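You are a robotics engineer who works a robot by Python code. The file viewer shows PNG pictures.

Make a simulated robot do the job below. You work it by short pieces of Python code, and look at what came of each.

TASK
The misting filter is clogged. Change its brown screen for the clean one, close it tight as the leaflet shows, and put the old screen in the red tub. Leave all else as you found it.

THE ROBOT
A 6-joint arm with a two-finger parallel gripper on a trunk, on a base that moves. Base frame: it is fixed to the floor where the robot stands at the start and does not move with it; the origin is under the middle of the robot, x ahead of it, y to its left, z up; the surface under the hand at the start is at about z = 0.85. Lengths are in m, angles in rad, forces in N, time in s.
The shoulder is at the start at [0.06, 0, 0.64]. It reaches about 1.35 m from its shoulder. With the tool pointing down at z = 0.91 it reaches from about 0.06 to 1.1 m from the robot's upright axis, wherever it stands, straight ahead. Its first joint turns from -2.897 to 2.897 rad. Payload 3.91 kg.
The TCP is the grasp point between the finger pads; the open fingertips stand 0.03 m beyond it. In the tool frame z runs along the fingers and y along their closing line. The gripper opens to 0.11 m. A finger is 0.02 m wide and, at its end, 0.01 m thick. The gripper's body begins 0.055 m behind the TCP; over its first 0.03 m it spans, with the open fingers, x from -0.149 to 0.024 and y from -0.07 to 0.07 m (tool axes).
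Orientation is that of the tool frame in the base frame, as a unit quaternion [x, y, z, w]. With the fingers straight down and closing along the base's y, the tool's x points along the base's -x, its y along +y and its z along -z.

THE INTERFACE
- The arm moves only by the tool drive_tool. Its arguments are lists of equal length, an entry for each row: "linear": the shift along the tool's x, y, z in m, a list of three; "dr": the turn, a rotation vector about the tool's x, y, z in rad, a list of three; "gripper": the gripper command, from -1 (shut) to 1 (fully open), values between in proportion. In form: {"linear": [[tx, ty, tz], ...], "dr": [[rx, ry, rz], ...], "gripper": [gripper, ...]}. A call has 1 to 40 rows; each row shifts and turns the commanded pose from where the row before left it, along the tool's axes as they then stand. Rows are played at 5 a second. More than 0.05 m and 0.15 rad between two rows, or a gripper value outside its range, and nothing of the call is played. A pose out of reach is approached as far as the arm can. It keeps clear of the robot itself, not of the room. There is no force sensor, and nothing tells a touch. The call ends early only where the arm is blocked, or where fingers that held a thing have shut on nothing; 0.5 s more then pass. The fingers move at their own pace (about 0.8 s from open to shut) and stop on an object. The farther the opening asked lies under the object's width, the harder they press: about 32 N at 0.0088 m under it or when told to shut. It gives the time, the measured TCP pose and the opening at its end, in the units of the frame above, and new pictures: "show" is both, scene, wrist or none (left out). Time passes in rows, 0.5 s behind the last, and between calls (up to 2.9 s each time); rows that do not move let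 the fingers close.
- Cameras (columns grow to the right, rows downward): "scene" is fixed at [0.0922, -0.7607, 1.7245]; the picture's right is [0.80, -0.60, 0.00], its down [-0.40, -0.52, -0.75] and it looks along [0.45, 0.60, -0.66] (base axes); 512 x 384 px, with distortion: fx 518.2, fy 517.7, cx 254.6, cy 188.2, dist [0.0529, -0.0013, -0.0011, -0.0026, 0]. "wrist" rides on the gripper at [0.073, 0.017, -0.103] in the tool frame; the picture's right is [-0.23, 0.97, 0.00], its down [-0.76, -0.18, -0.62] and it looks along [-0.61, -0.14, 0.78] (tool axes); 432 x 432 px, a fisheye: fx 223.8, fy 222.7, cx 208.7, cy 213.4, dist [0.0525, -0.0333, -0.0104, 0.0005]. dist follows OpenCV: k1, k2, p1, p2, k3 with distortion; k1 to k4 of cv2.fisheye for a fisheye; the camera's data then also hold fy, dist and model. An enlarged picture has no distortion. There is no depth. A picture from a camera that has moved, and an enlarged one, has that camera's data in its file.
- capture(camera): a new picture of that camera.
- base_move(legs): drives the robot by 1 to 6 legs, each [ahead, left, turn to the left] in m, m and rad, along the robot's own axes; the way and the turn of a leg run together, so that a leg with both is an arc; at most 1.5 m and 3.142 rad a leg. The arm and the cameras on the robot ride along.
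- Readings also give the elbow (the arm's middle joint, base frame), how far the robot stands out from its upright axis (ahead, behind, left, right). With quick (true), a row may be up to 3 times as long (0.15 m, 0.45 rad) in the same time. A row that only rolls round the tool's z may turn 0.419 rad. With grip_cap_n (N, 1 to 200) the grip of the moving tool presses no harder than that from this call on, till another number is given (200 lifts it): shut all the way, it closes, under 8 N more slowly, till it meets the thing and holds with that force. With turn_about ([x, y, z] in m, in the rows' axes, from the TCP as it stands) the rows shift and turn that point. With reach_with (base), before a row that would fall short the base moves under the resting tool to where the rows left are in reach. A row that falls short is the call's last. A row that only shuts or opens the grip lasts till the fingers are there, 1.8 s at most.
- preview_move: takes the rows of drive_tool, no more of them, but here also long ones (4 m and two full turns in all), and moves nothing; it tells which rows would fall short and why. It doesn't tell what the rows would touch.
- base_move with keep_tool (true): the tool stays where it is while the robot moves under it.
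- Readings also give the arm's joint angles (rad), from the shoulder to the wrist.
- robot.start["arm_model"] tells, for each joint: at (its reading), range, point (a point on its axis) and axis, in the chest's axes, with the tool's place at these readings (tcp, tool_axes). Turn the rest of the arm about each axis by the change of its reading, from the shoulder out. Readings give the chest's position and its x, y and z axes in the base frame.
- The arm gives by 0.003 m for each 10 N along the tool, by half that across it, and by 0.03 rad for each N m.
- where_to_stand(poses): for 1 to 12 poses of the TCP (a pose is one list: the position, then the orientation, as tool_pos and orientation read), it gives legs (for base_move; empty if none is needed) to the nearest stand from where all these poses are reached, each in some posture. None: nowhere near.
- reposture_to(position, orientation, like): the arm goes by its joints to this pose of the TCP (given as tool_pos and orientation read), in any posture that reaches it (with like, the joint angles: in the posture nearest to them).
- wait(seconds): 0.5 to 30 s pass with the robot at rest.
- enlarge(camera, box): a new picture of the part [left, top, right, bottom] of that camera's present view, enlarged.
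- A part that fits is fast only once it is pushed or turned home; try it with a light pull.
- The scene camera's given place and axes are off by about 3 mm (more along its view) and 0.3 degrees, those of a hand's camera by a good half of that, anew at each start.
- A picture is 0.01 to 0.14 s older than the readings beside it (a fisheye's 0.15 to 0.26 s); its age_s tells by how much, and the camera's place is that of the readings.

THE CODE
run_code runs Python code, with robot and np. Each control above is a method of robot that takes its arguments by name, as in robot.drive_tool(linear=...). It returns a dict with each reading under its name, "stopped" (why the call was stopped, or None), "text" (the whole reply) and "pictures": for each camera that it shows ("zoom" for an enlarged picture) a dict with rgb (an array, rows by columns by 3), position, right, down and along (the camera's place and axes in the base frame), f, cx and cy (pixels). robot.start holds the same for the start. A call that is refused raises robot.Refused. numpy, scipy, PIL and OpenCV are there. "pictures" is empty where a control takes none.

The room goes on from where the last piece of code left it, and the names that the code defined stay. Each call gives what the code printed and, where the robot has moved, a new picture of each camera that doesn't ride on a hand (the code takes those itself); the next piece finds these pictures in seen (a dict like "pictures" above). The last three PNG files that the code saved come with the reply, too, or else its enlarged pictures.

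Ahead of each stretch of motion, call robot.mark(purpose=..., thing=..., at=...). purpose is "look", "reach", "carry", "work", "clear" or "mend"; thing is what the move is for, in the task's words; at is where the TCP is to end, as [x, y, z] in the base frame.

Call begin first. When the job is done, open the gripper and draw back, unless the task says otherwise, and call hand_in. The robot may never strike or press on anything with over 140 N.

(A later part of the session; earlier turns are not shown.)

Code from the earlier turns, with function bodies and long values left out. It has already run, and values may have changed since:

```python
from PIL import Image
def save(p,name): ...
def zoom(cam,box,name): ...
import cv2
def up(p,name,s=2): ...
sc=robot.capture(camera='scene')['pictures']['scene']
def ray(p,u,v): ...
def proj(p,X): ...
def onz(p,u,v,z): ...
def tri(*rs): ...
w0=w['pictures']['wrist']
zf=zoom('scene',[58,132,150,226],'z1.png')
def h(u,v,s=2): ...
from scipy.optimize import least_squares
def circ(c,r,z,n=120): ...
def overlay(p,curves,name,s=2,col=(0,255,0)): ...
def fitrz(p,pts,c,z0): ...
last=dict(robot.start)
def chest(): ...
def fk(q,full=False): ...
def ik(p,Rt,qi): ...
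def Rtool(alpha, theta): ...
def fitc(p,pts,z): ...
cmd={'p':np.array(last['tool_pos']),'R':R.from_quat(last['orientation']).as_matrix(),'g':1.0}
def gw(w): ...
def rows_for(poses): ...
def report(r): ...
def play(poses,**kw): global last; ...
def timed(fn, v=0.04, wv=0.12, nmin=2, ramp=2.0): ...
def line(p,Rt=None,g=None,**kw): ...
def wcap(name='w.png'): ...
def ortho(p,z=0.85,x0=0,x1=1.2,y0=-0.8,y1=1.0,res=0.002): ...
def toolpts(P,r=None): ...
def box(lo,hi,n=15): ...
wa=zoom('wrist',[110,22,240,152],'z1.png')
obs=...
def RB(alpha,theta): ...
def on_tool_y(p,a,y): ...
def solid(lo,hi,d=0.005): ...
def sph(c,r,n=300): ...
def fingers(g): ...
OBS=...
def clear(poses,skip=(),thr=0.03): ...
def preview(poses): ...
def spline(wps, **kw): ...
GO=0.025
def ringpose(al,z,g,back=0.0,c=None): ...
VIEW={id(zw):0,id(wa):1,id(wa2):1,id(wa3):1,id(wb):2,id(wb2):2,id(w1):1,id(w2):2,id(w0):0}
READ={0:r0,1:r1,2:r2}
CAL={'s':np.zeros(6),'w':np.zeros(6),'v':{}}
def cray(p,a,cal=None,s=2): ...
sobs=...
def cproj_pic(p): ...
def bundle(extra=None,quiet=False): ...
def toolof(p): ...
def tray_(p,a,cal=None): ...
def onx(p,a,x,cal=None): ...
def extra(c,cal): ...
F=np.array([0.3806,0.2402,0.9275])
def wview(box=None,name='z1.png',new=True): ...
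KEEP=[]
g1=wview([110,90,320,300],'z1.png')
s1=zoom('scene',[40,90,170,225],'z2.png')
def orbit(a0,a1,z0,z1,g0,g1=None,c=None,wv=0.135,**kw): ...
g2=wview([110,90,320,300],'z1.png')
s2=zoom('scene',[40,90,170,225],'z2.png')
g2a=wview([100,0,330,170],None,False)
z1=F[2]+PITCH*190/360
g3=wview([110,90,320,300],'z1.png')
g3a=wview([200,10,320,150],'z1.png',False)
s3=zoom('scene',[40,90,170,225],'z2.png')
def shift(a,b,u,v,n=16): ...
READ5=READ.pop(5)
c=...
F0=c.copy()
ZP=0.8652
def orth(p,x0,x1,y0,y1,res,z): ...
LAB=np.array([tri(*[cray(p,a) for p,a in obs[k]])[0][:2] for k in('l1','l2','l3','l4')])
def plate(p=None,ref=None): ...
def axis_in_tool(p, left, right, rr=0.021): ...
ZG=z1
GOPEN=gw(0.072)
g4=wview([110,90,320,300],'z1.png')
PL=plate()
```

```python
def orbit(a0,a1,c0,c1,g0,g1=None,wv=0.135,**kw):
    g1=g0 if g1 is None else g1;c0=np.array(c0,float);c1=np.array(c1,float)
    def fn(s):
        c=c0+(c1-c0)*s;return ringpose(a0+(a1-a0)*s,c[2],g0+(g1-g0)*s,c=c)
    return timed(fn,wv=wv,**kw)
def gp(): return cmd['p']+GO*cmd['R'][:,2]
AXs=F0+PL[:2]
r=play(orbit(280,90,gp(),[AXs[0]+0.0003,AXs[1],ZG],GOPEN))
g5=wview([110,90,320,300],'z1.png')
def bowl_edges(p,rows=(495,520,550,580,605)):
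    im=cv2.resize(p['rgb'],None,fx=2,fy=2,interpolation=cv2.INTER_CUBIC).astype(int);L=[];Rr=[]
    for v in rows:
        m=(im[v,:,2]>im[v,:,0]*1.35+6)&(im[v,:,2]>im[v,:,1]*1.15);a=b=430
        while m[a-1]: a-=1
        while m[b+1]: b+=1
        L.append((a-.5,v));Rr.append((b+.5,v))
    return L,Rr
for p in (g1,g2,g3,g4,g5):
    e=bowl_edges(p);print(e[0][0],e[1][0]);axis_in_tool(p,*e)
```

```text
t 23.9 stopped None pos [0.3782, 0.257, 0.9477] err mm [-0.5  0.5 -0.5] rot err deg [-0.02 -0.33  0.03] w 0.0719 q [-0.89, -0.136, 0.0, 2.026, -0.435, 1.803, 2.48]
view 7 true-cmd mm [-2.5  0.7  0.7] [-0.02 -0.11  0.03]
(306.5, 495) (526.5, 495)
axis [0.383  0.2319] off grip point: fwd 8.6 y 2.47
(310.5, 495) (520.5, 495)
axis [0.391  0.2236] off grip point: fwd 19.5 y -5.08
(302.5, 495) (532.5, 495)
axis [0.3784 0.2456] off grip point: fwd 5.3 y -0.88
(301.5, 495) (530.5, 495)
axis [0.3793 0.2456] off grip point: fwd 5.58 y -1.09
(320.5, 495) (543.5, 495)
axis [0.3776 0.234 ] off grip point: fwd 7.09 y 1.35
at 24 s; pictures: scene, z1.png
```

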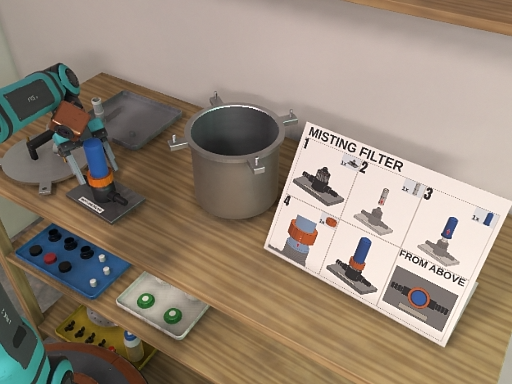

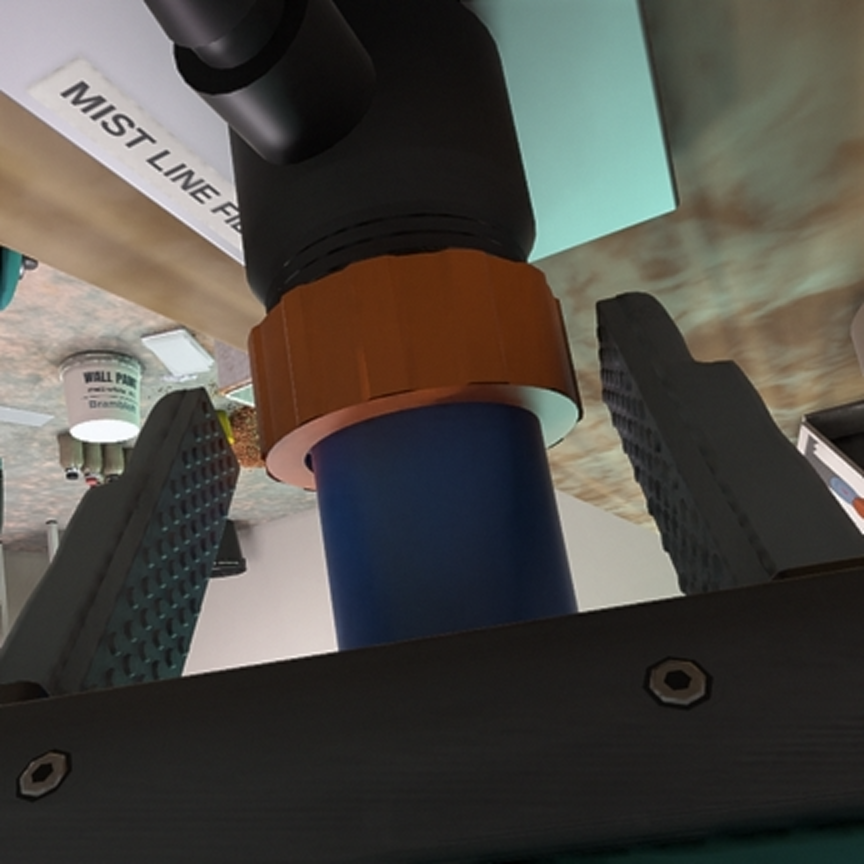

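```python
cmd['p']=cmd['p']+np.array([-0.0022,0.0003,0.0])
C=np.array([AXs[0],AXs[1],ZG])
tg=ringpose(90,ZG,gw(0.066),c=C)
r=play([tg,(tg[0],tg[1],-1)])
g6=wview([110,90,320,300],'z1.png')
robot.mark(purpose='work',thing='ring nut of the misting filter (unscrew)',at=ringpose(280,ZG+0.003,0,c=C)[0].tolist())
r=play(orbit(90,280,C,C+[0,0,0.0032],-1,wv=0.1))
g7=wview([110,90,320,300],'z2.png')
PL=plate()
```

```text
t 25.1 stopped None pos [0.3793, 0.2571, 0.948] err mm [ 0.9  0.6 -0.2] rot err deg [-0.05 -0.15  0.06] w 0.0576 q [-0.885, -0.134, 0.0, 2.025, -0.436, 1.803, 2.477]
view 8 true-cmd mm [ 0.9 -0.5  0.1] [-0.15 -0.11  0.03]
t 32.8 stopped None pos [0.3822, 0.2246, 0.9486] err mm [ 1.   0.  -2.8] rot err deg [ 0.17  0.18 -0.01] w 0.0576 q [-0.267, -0.394, 0.0, 2.229, 0.728, 1.311, -1.674]
view 9 true-cmd mm [ 0.5  1.3 -0.5] [ 0.15  0.18 -0.12]
plate shift mm [-3.45 -1.35] turn deg 1.6 rms 0.183 axis [0.3773 0.239 ]
at 33 s; pictures: scene, z1.png, z2.png
```

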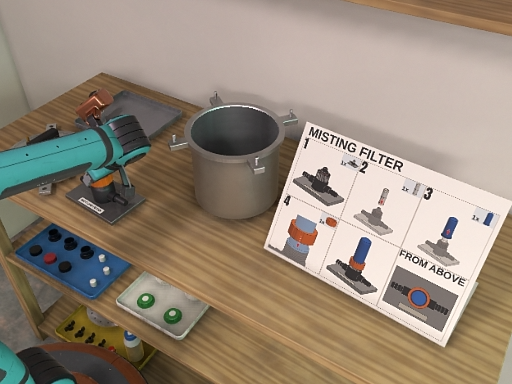

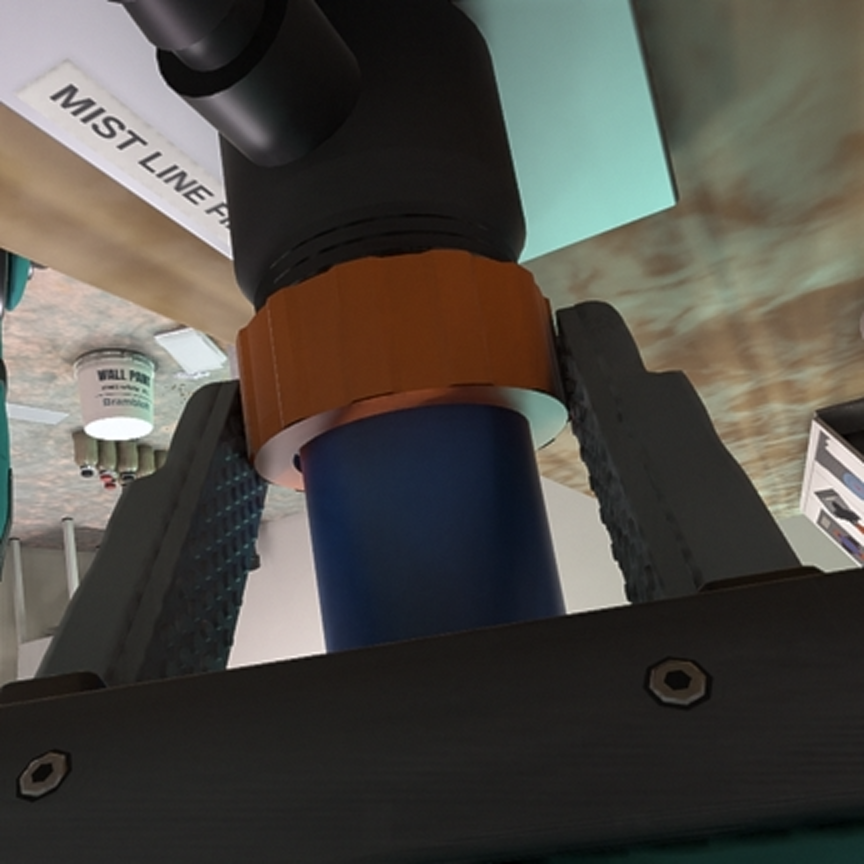

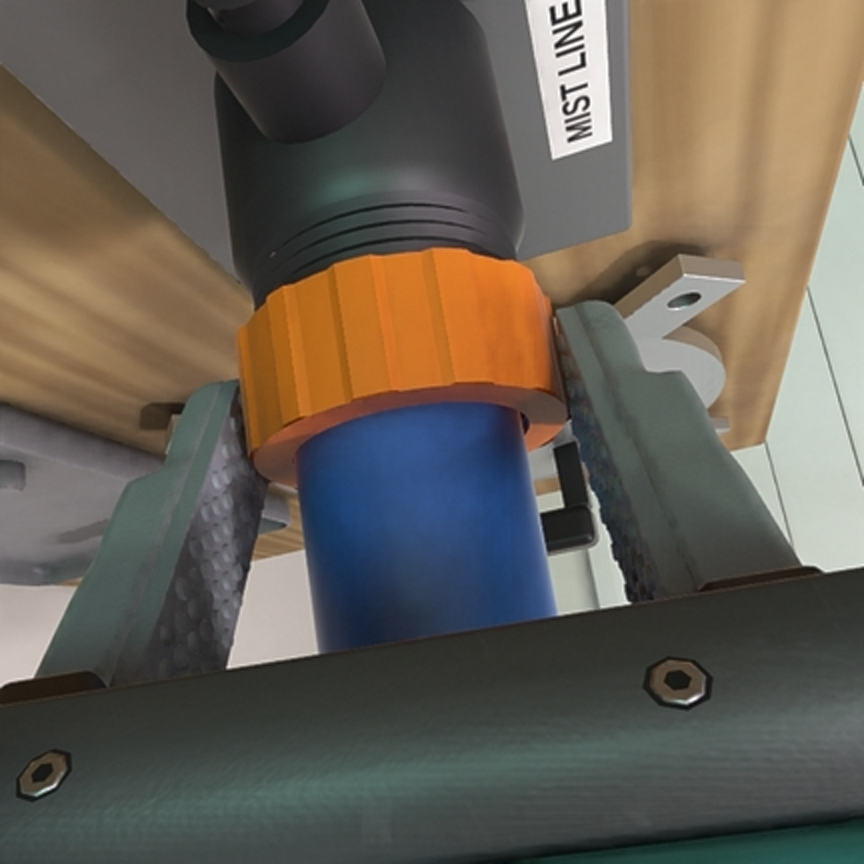

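```python
r=play([(cmd['p']+[-0.0005,-0.0005,0.002],cmd['R'],-1)])
g8=wview([110,90,320,300],'z1.png')
for uv in [(400,215),(580,110),(690,290),(330,400),(500,385)]: print(uv,shift(g7,g8,*uv,n=12))
```

```text
t 33.1 stopped None pos [0.3822, 0.2246, 0.9486] err mm [ 1.5  0.5 -4.8] rot err deg [ 0.17  0.18 -0.01] w 0.0576 q [-0.267, -0.394, 0.0, 2.229, 0.728, 1.311, -1.674]
view 10 true-cmd mm [ 1.   1.8 -2.5] [ 0.12  0.17 -0.08]
(400, 215) (array([ 0.26, -0.04]), 0.991)
(580, 110) (array([-0.48,  0.61]), 0.986)
(690, 290) (array([-1.89,  0.6 ]), 0.996)
(330, 400) (array([-0.13, -0.03]), 0.995)
(500, 385) (array([-0.12, -0.12]), 0.998)
at 33 s; pictures: scene, z1.png
```

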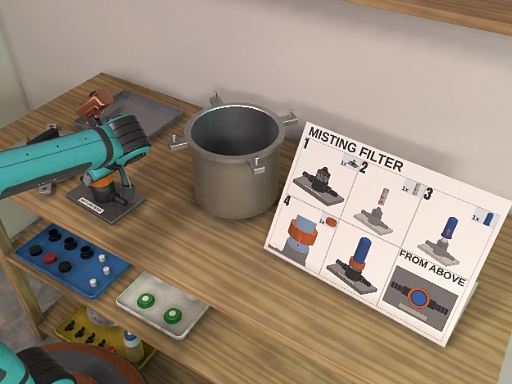

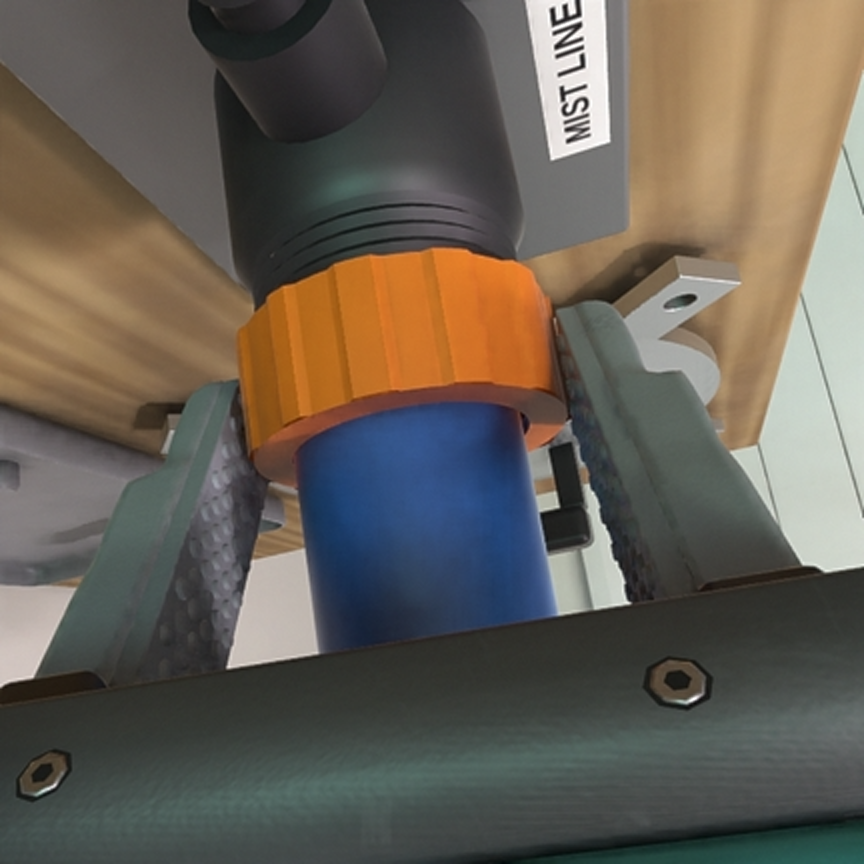

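```python
g8=wview([110,90,320,300],'z1.png')
for uv in [(400,215),(580,110),(690,290),(330,400),(500,385)]: print(uv,shift(g7,g8,*uv,n=12))
PL=plate()
```

```text
view 11 true-cmd mm [ 1.   1.8 -2.5] [ 0.12  0.17 -0.08]
(400, 215) (array([ 0.29, -0.05]), 0.991)
(580, 110) (array([-0.46,  0.58]), 0.985)
(690, 290) (array([-1.9,  0.6]), 0.996)
(330, 400) (array([-0.11, -0.04]), 0.995)
(500, 385) (array([-0.08, -0.1 ]), 0.998)
plate shift mm [-3.45 -1.35] turn deg 1.6 rms 0.183 axis [0.3773 0.239 ]
at 33 s; pictures: z1.png
```

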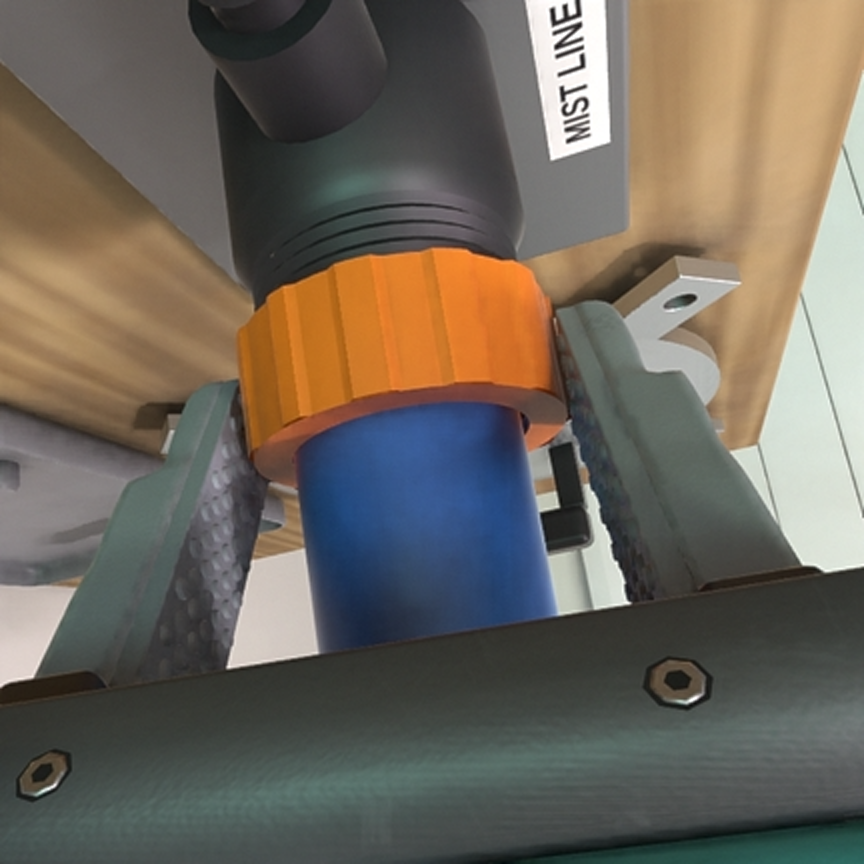

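```python
AXs=F0+PL[:2];ZG=0.9305
C=np.array([AXs[0],AXs[1],ZG])
robot.mark(purpose='reach',thing='ring nut of the misting filter (new grip for the next stroke)',at=ringpose(90,ZG,0,c=C)[0].tolist())
p0=cmd['p']+[0,0,-0.002]
P=[(p0,cmd['R'],GOPEN),(p0,cmd['R'],GOPEN)]+orbit(280,90,gp()+[0,0,-0.002],C,GOPEN)
r=play(P)
g9=wview([110,90,320,300],'z1.png')
PL=plate()
```

```text
t 39.3 stopped None pos [0.3784, 0.2535, 0.9475] err mm [ 1.1 -1.6 -2.2] rot err deg [-0.02 -0.18 -0.02] w 0.0726 q [-0.883, -0.14, 0.0, 2.028, -0.436, 1.805, 2.477]
view 12 true-cmd mm [ 0.5 -1.9 -0.4] [-0.11 -0.15  0.09]
plate shift mm [-3.44 -1.36] turn deg 1.59 rms 0.191 axis [0.3773 0.239 ]
at 39 s; pictures: scene, z1.png
```

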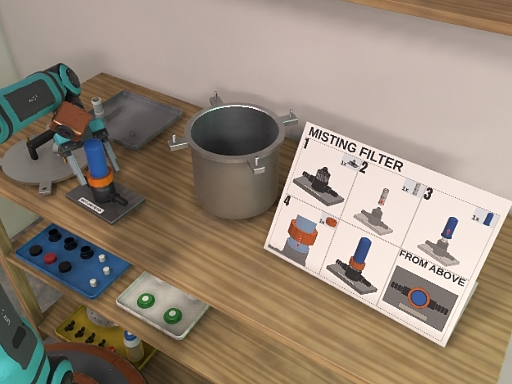

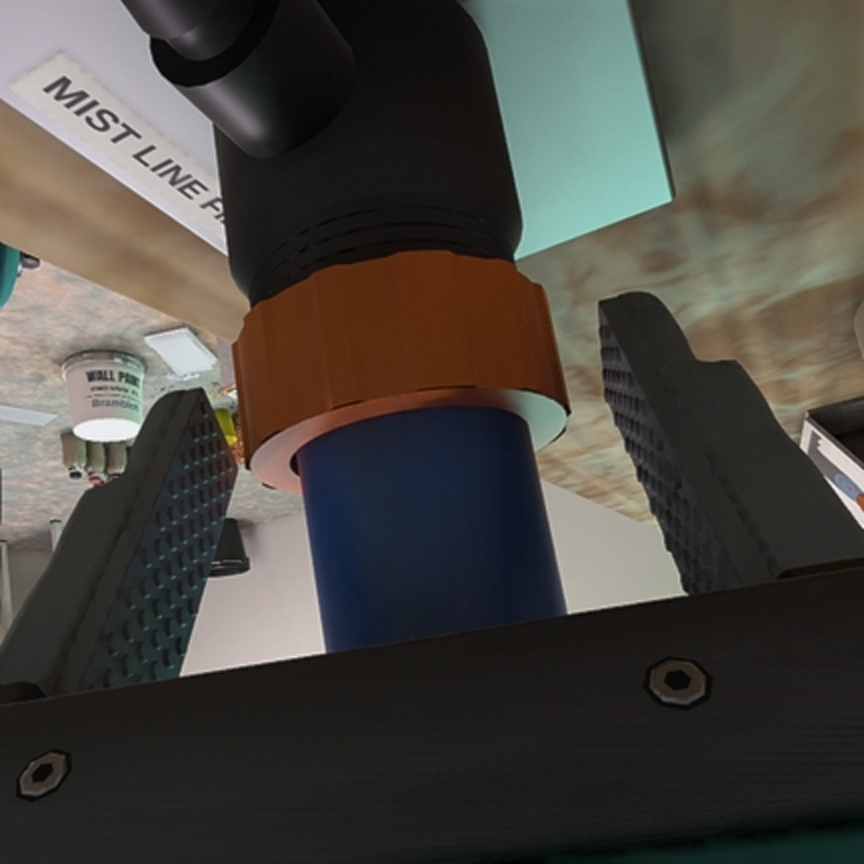

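```python
cmd['p']=cmd['p']+np.array([0.0005,-0.0014,-0.0008])
tg=ringpose(90,ZG,gw(0.066),c=C)
r=play([tg,(tg[0],tg[1],-1)])
g10=wview([110,90,320,300],'z1.png')
robot.mark(purpose='work',thing='ring nut of the misting filter (unscrew)',at=ringpose(280,ZG+0.004,0,c=C)[0].tolist())
def stroke_off(C,lift=0.003):
    P=orbit(90,280,C,C+[0,0,0.0016],-1,wv=0.1)
    for k,f in zip((-3,-2,-1),(1/3,2/3,1)): P[k]=(P[k][0]+[0,0,lift*f],P[k][1],-1)
    return P
r=play(stroke_off(C))
g11=wview([110,90,320,300],'z2.png')
PL=plate()
```

```text
t 40.3 stopped None pos [0.3782, 0.2536, 0.9474] err mm [ 0.9 -1.5 -2.3] rot err deg [-0.2  -0.21 -0.1 ] w 0.0569 q [-0.885, -0.138, 0.0, 2.026, -0.436, 1.806, 2.478]
view 13 true-cmd mm [ 0.2 -1.5 -1.3] [-0.28 -0.22 -0.06]
t 48.1 stopped None pos [0.3794, 0.2231, 0.9503] err mm [-0.7 -0.1 -4. ] rot err deg [-0.08  0.16 -0.27] w 0.0569 q [-0.267, -0.398, 0.0, 2.229, 0.721, 1.314, -1.667]
view 14 true-cmd mm [-0.2 -0.7 -3.5] [-0.09  0.15 -0.21]
plate shift mm [-4.46 -3.38] turn deg 1.85 rms 0.182 axis [0.3763 0.237 ]
at 48 s; pictures: scene, z1.png, z2.png
```

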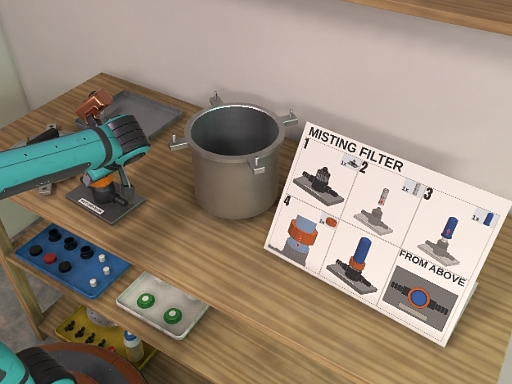

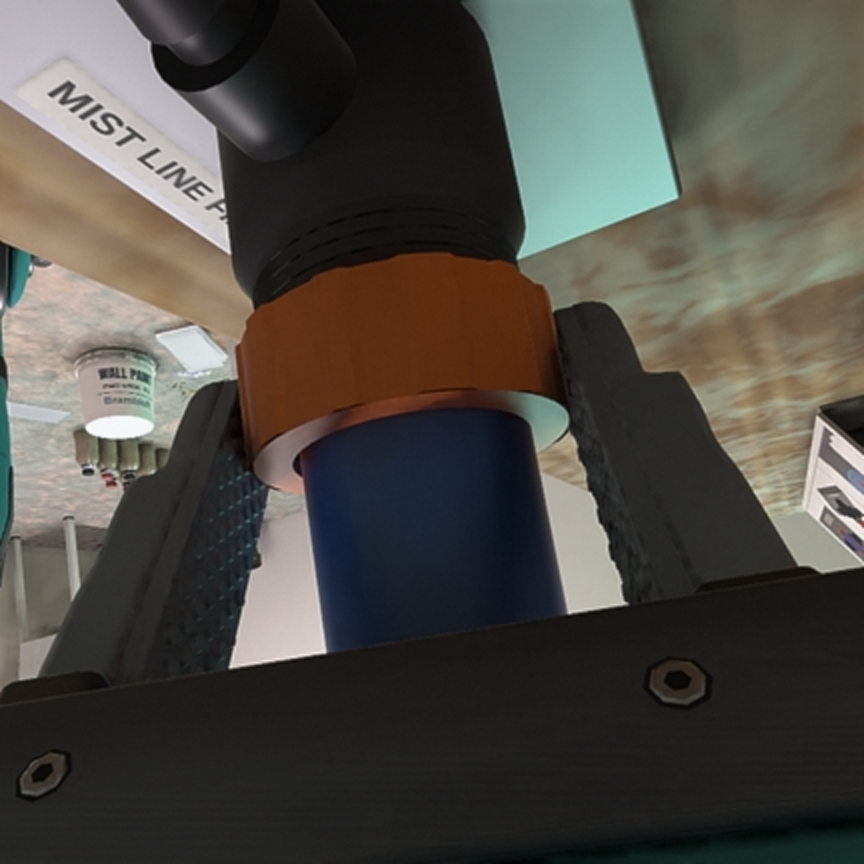

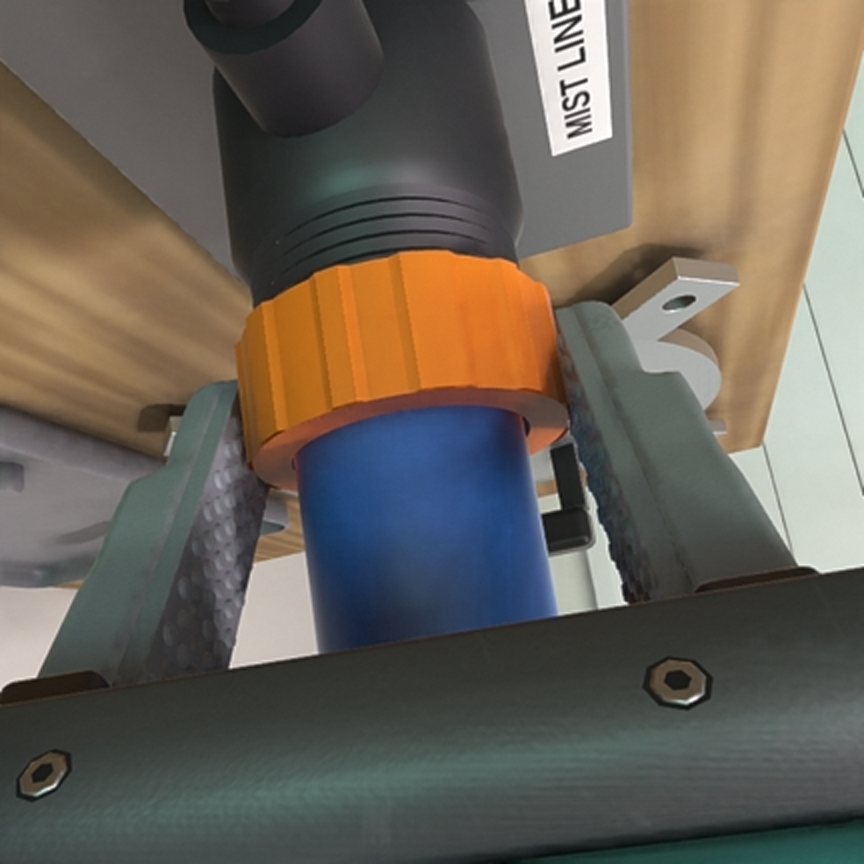

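```python
def swing_back(C,drop=0.003):
    robot.mark(purpose='reach',thing='ring nut of the misting filter (new grip for the next stroke)',at=ringpose(90,C[2],0,c=C)[0].tolist())
    p0=cmd['p']+[0,0,-drop]
    return play([(p0,cmd['R'],GOPEN),(p0,cmd['R'],GOPEN)]+orbit(280,90,gp()+[0,0,-drop],C,GOPEN))
AXs=F0+PL[:2];ZG=0.9322
C=np.array([AXs[0],AXs[1],ZG])
r=swing_back(C)
g12=wview([110,90,320,300],'z1.png')
PL=plate()
```

```text
t 54.5 stopped None pos [0.377, 0.2516, 0.9513] err mm [ 0.7 -1.4 -0.1] rot err deg [-0.28  0.02 -0.18] w 0.0717 q [-0.881, -0.143, 0.0, 2.025, -0.436, 1.813, 2.471]
view 15 true-cmd mm [ 0.5 -1.3  1.4] [-0.27 -0.01 -0.12]
plate shift mm [-4.39 -3.45] turn deg 1.9 rms 0.19 axis [0.3763 0.2369]
at 55 s; pictures: scene, z1.png
```

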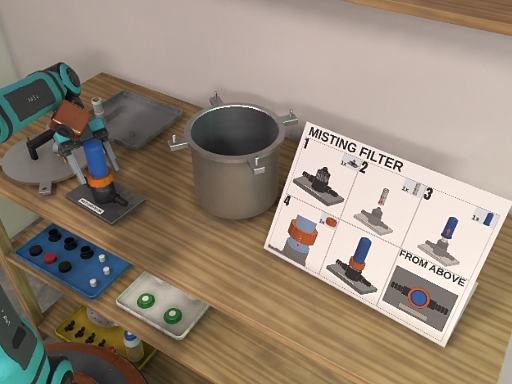

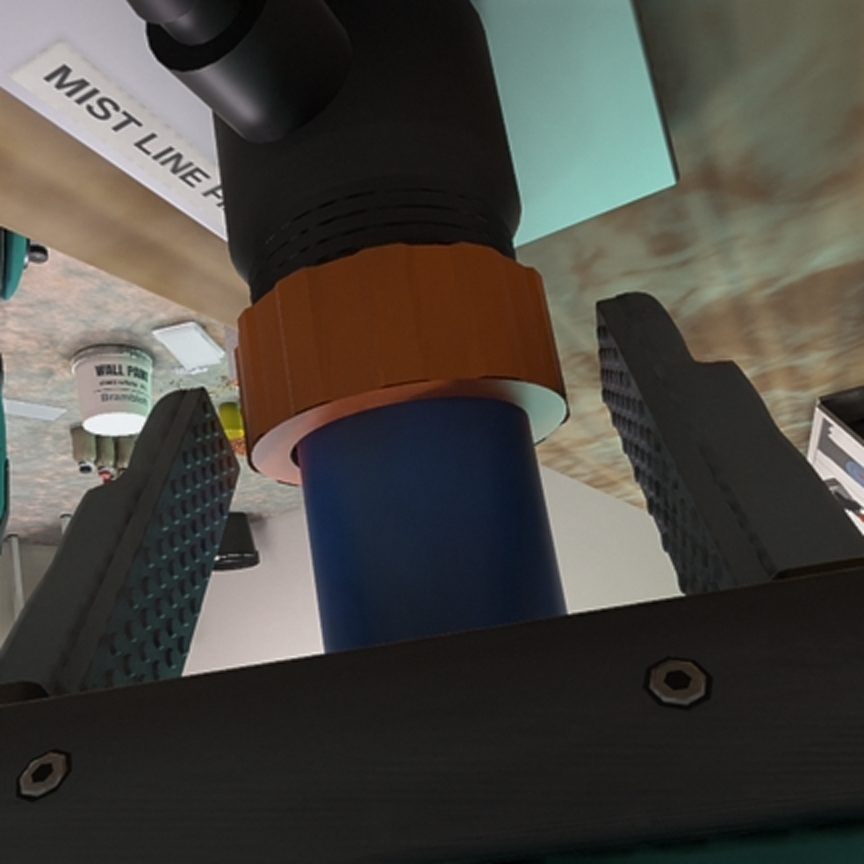

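```python
cmd['p']=cmd['p']+np.array([0.0003,-0.0012,0.0008])
tg=ringpose(90,ZG,gw(0.064),c=C)
r=play([(tg[0],tg[1],gw(0.068)),tg,(tg[0],tg[1],-1)])
g13=wview([110,90,320,300],'z1.png')
robot.mark(purpose='work',thing='ring nut of the misting filter (unscrew)',at=ringpose(280,ZG+0.004,0,c=C)[0].tolist())
r=play(stroke_off(C))
g14=wview([110,90,320,300],'z2.png')
PL=plate()
```

```text
t 55.9 stopped None pos [0.3773, 0.2524, 0.9494] err mm [ 1.  -0.6 -2. ] rot err deg [-0.28  0.17 -0.24] w 0.0575 q [-0.883, -0.14, 0.0, 2.025, -0.433, 1.813, 2.473]
view 16 true-cmd mm [ 0.9 -0.9  0.5] [-0.25  0.25 -0.16]
t 63.6 stopped None pos [0.3783, 0.2211, 0.9549] err mm [-0.8 -0.  -1.1] rot err deg [-0.17  0.23 -0.24] w 0.0575 q [-0.262, -0.403, 0.0, 2.222, 0.719, 1.323, -1.66]
view 17 true-cmd mm [-1.6  0.6 -0.5] [-0.13  0.11 -0.47]
plate shift mm [-6.3  -4.22] turn deg 2.95 rms 0.182 axis [0.3744 0.2361]
at 64 s; pictures: scene, z1.png, z2.png
```

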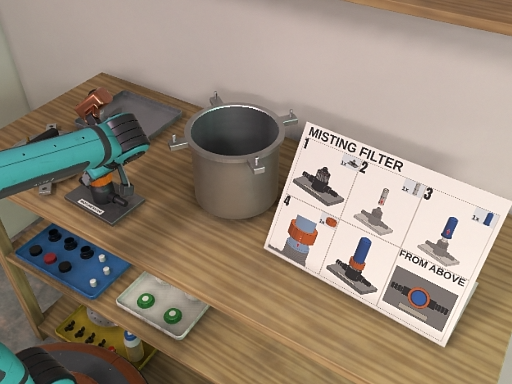

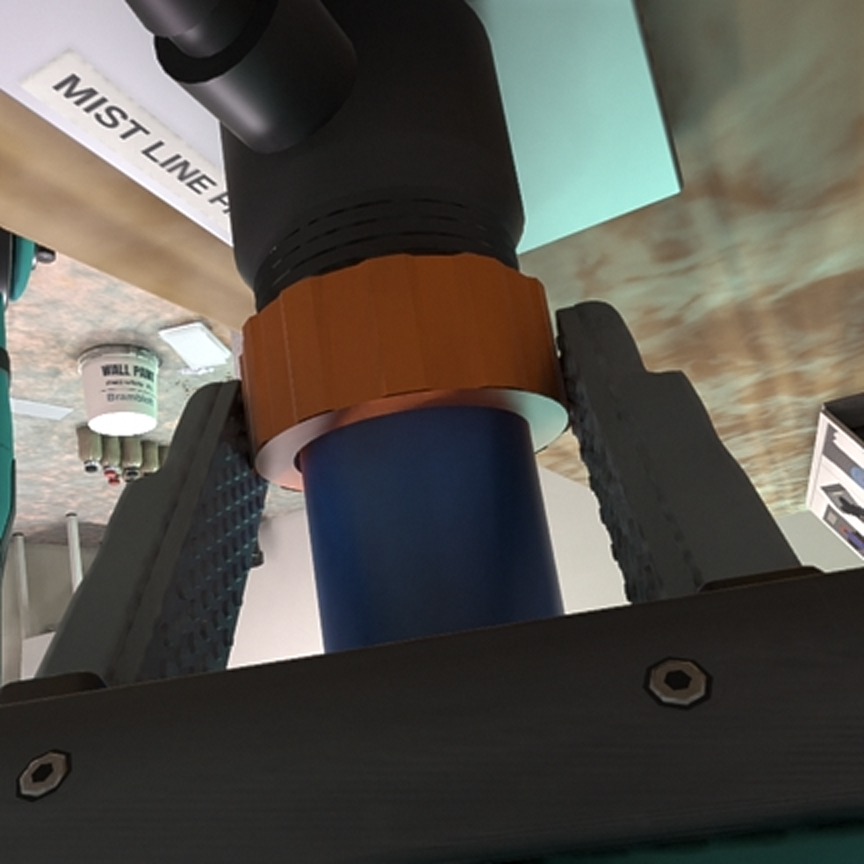

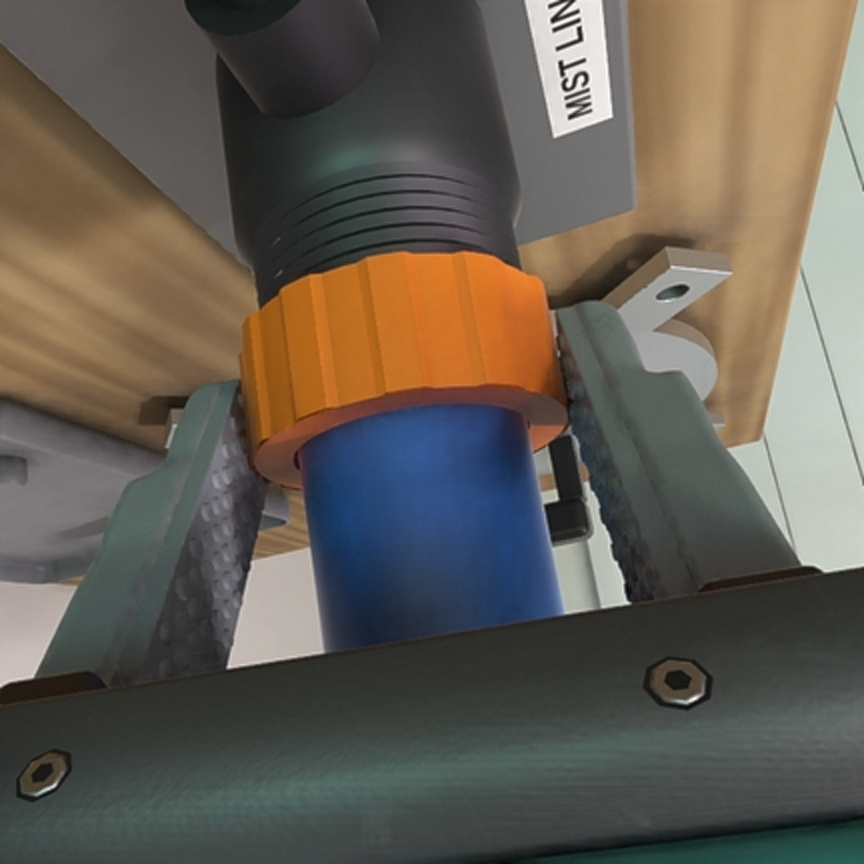

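```python
scp=cproj_pic(sc)
def con(p,a,z,s=2):
    o,d=cray(p,a,s=s);return o+d*(z-o[2])/d[2]
ZB=0.8532
e1=con(sc,(0,378),ZB);e2=con(sc,(660,758),ZB);bu=(e1-e2)/np.linalg.norm(e1-e2);bn=np.array([bu[1],-bu[0],0]);print(e1,e2,bu,bn)
def onfront(p,a):
    o,d=cray(p,a);return o+d*((e1-o)@bn)/(d@bn)
for a in [(15,512),(375,765),(85,655)]: print(onfront(sc,a))
print('ends',con(w0,(484,88),ZB),con(w0,(8,542),ZB))
zm=onfront(sc,(15,512))[2];zl=onfront(sc,(85,655))[2]
ims=[]
for z in (zm,zl):
    im=ortho(scp,z)
    A=con(w0,(484,88),ZB)[:2];B=A-bu[:2]*1.4
    pts=np.array([A,B,B+bn[:2]*0.58,A+bn[:2]*0.58]);cv2.polylines(im,[np.stack([(1.0-pts[:,1])/0.002,(1.2-pts[:,0])/0.002],1).astype(np.int32)],True,(255,0,0));ims.append(im)
Image.fromarray(np.vstack(ims)).save('z1.png')
z=wview([310,0,432,260],'z2.png',False)
```

```text
[0.1828 0.4356 0.8532] [ 0.4938 -0.4498  0.8532] [-0.3315  0.9435  0.    ] [0.9435 0.3315 0.    ]
[0.139  0.5601 0.5188]
[ 0.3709 -0.1     0.467 ]
[0.1446 0.5442 0.1577]
ends [0.1022 0.6441 0.8532] [ 0.6022 -0.638   0.8532]
at 64 s; pictures: z1.png, z2.png
```

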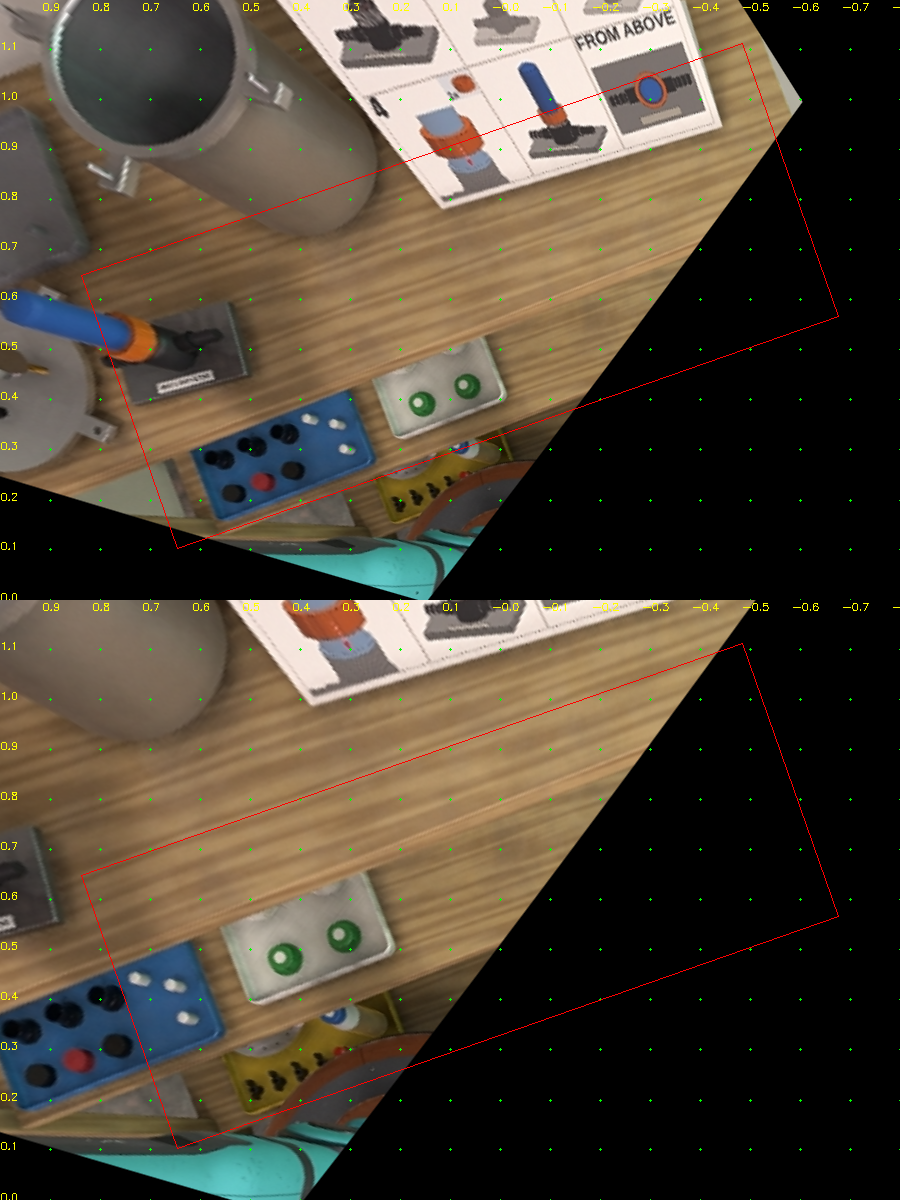

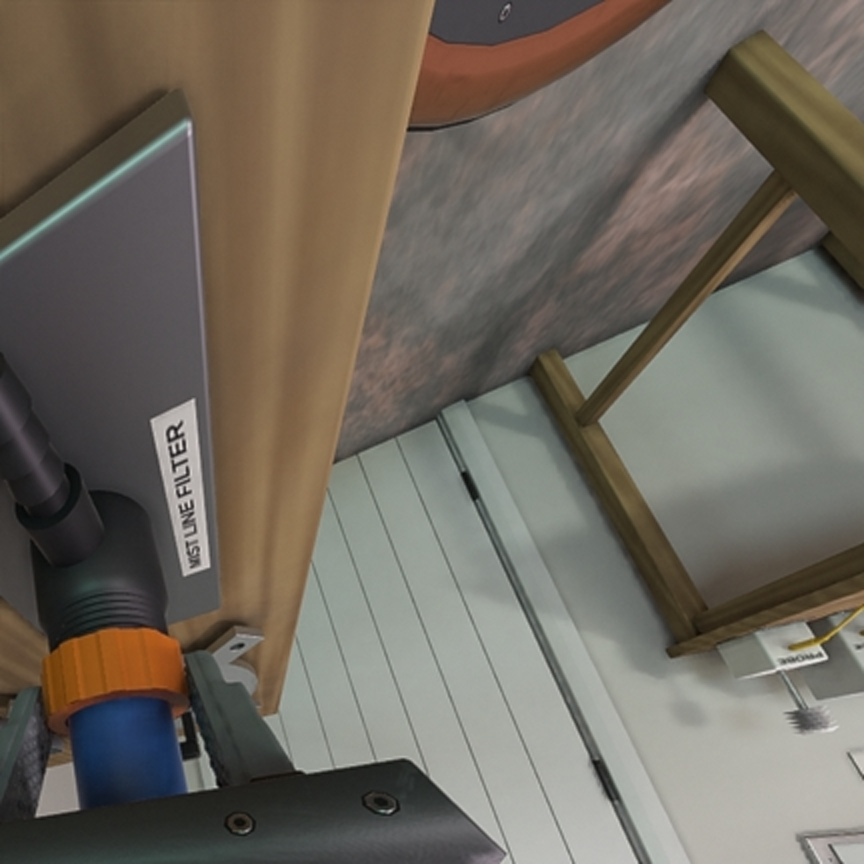

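```python
AXs=F0+PL[:2]
RS=np.array([0.425,0.035,0.8655]);ARS=262
OBS['bowl']=(AXs[0],AXs[1],0.0212,1.032);OBS['ring']=(AXs[0],AXs[1],0.0295,0.935);OBS['bench']=(0,0,5,ZB)
robot.mark(purpose='carry',thing='ring nut of the misting filter',at=ringpose(ARS,RS[2],0,c=RS)[0].tolist())
p0=cmd['p'].copy();d=np.array([-0.001,-0.0008,0])
P=spline([(p0+d+[0,0,0.012],cmd['R'],-1),(p0+d+[0,0,0.122],cmd['R'],-1)],v=0.02);clear(P)
r=play(P)
g15=wview(None,'z1.png')
z=wview([300,100,432,300],None,False);Image.fromarray(cv2.resize(z['rgb'][::-1,::-1],None,fx=2,fy=2,interpolation=cv2.INTER_CUBIC)).save('z2.png')
g15z=wview([110,60,320,270],'z3.png',False)
PL=plate()
```

```text
clearance {('body', 'bowl'): (0.0116, 0), ('plate', 'bowl'): (0.0131, 0), ('housing', 'bowl'): (0.0289, 0), ('fingers', 'bowl'): (-0.0203, 4), ('fingers', 'ring'): (-0.0048, 0)}
t 65.8 stopped None pos [0.3783, 0.2193, 1.078] err mm [ 0.2 -1.   0. ] rot err deg [-0.17  0.01 -0.58] w 0.0575 q [-0.26, -0.414, 0.0, 2.005, 0.693, 1.497, -1.513]
view 18 true-cmd mm [-0.3 -0.   0.4] [-0.19  0.02 -0.37]
plate shift mm [-6.3  -4.23] turn deg 2.95 rms 0.181 axis [0.3744 0.2361]
at 66 s; pictures: scene, z1.png, z2.png, z3.png
```

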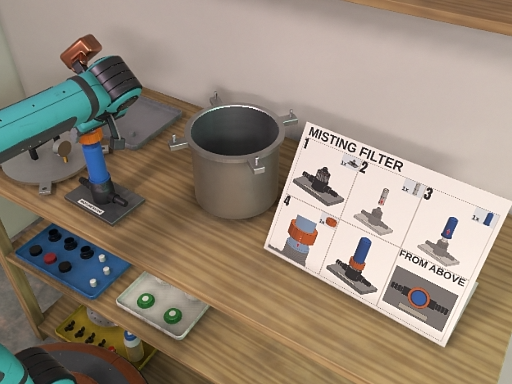

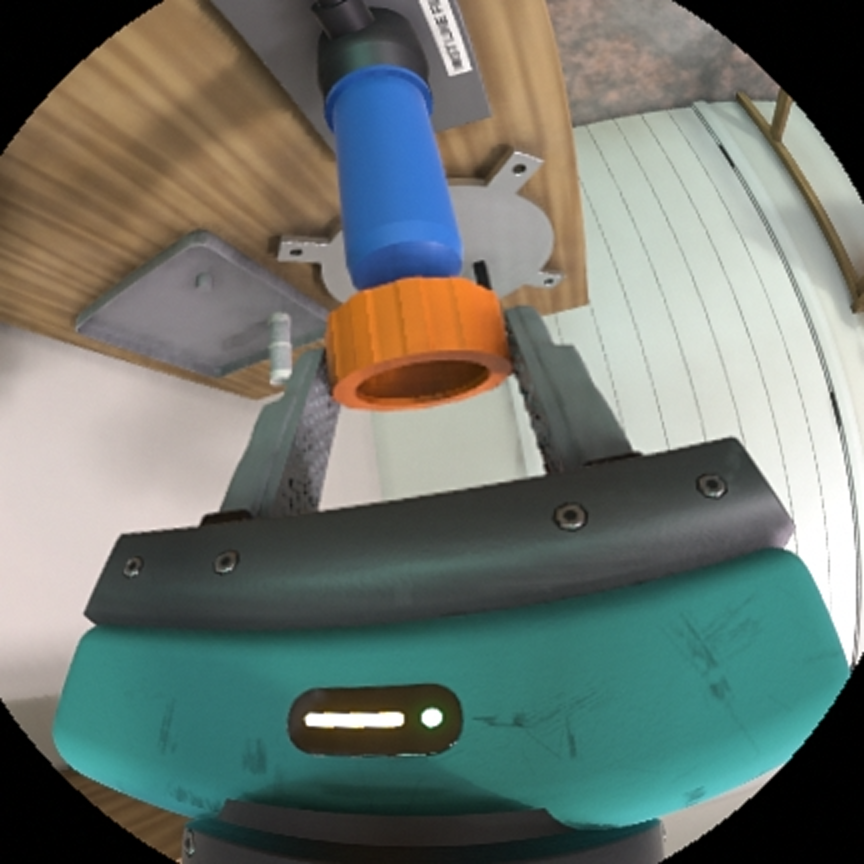

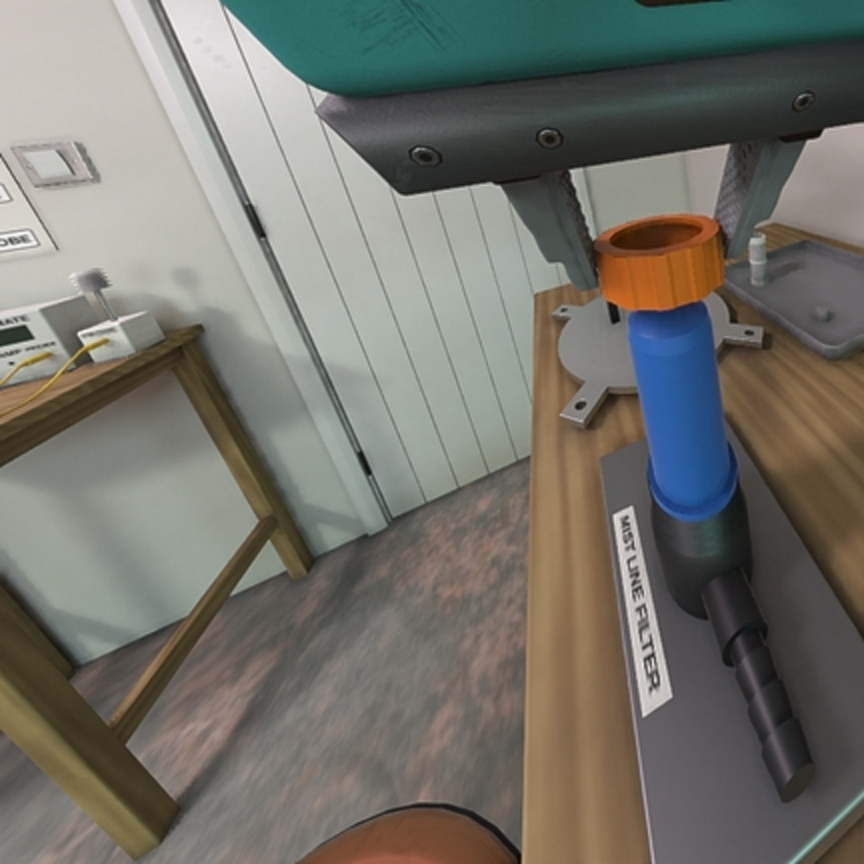

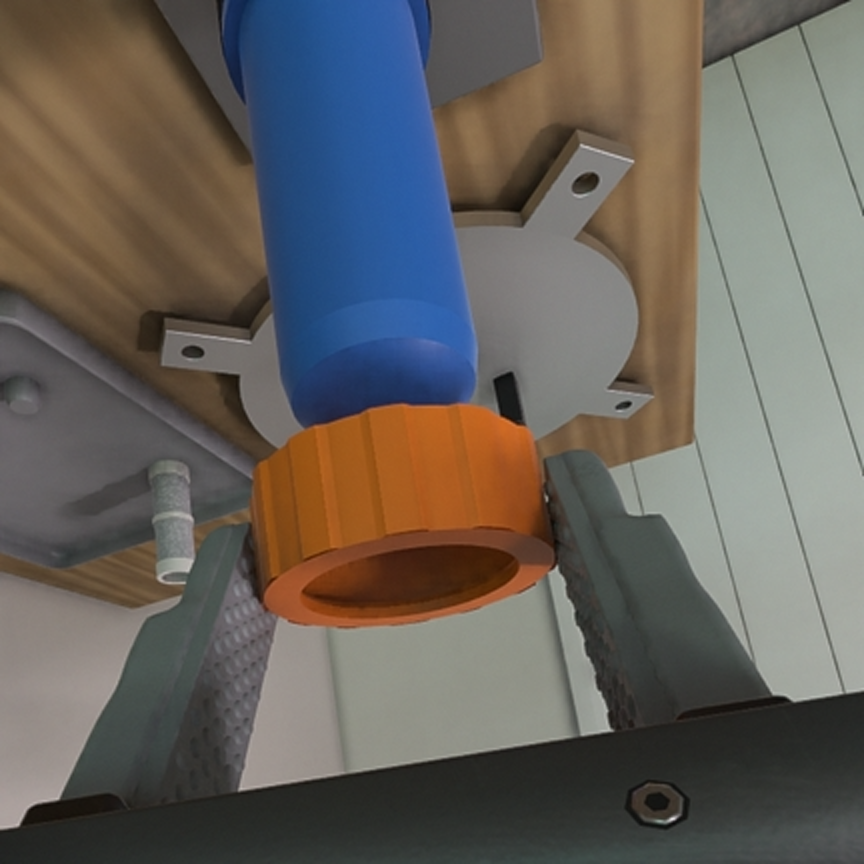

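```python
def pano(ps,name,W=1440,el0=25,el1=-75):
    az=np.radians(np.linspace(180,-180,W));el=np.radians(np.linspace(el0,el1,int(W*(el0-el1)/360)))
    A,E=np.meshgrid(az,el);D=np.stack([np.cos(E)*np.cos(A),np.cos(E)*np.sin(A),np.sin(E)],-1).reshape(-1,3)
    out=np.zeros(A.shape+(3,),np.uint8)
    for p in ps:
        q=proj(p,p['position']+D).astype(np.float32);H_,W_=p['rgb'].shape[:2]
        ok=((D@p['along'])>0.02)&(q[:,0]>0)&(q[:,0]<W_-1)&(q[:,1]>0)&(q[:,1]<H_-1)
        im=cv2.remap(p['rgb'],q[:,0].reshape(A.shape),q[:,1].reshape(A.shape),cv2.INTER_LINEAR);ok=ok.reshape(A.shape)&(im.sum(2)>12);out[ok]=im[ok]
    for a in range(-180,181,30): cv2.putText(out,str(a),(int((180-a)/360*W)-10,12),0,0.4,(255,255,0))
    for e in range(el0-5,el1,-20): cv2.putText(out,str(e),(0,int((el0-e)/360*W)),0,0.4,(255,255,0))
    Image.fromarray(out).save(name)
def scan():
    ps=[wview(None,None,False)];out=[]
    for b in ([0,0,108,108],[324,0,432,108],[0,324,108,432],[324,324,432,432],[0,108,108,216],[0,216,108,324],[324,108,432,216],[324,216,432,324],[108,0,216,108],[216,0,324,108]):
        try: out.append(wview(b,None,False))
        except robot.Refused as e: print(b,e)
    return out[:4]+ps+out[4:]
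ps=scan();pano(ps,'z1.png')
Image.fromarray(np.vstack([np.hstack([ps[3]['rgb'][::-1,::-1],ps[2]['rgb'][::-1,::-1]]),np.hstack([ps[1]['rgb'][::-1,::-1],ps[0]['rgb'][::-1,::-1]])])).save('z2.png')
g15b=wview([140,0,260,120],'z3.png',False);g15c=wview([80,115,170,205],None,False)
```

```text
at 66 s; pictures: z1.png, z2.png, z3.png
```

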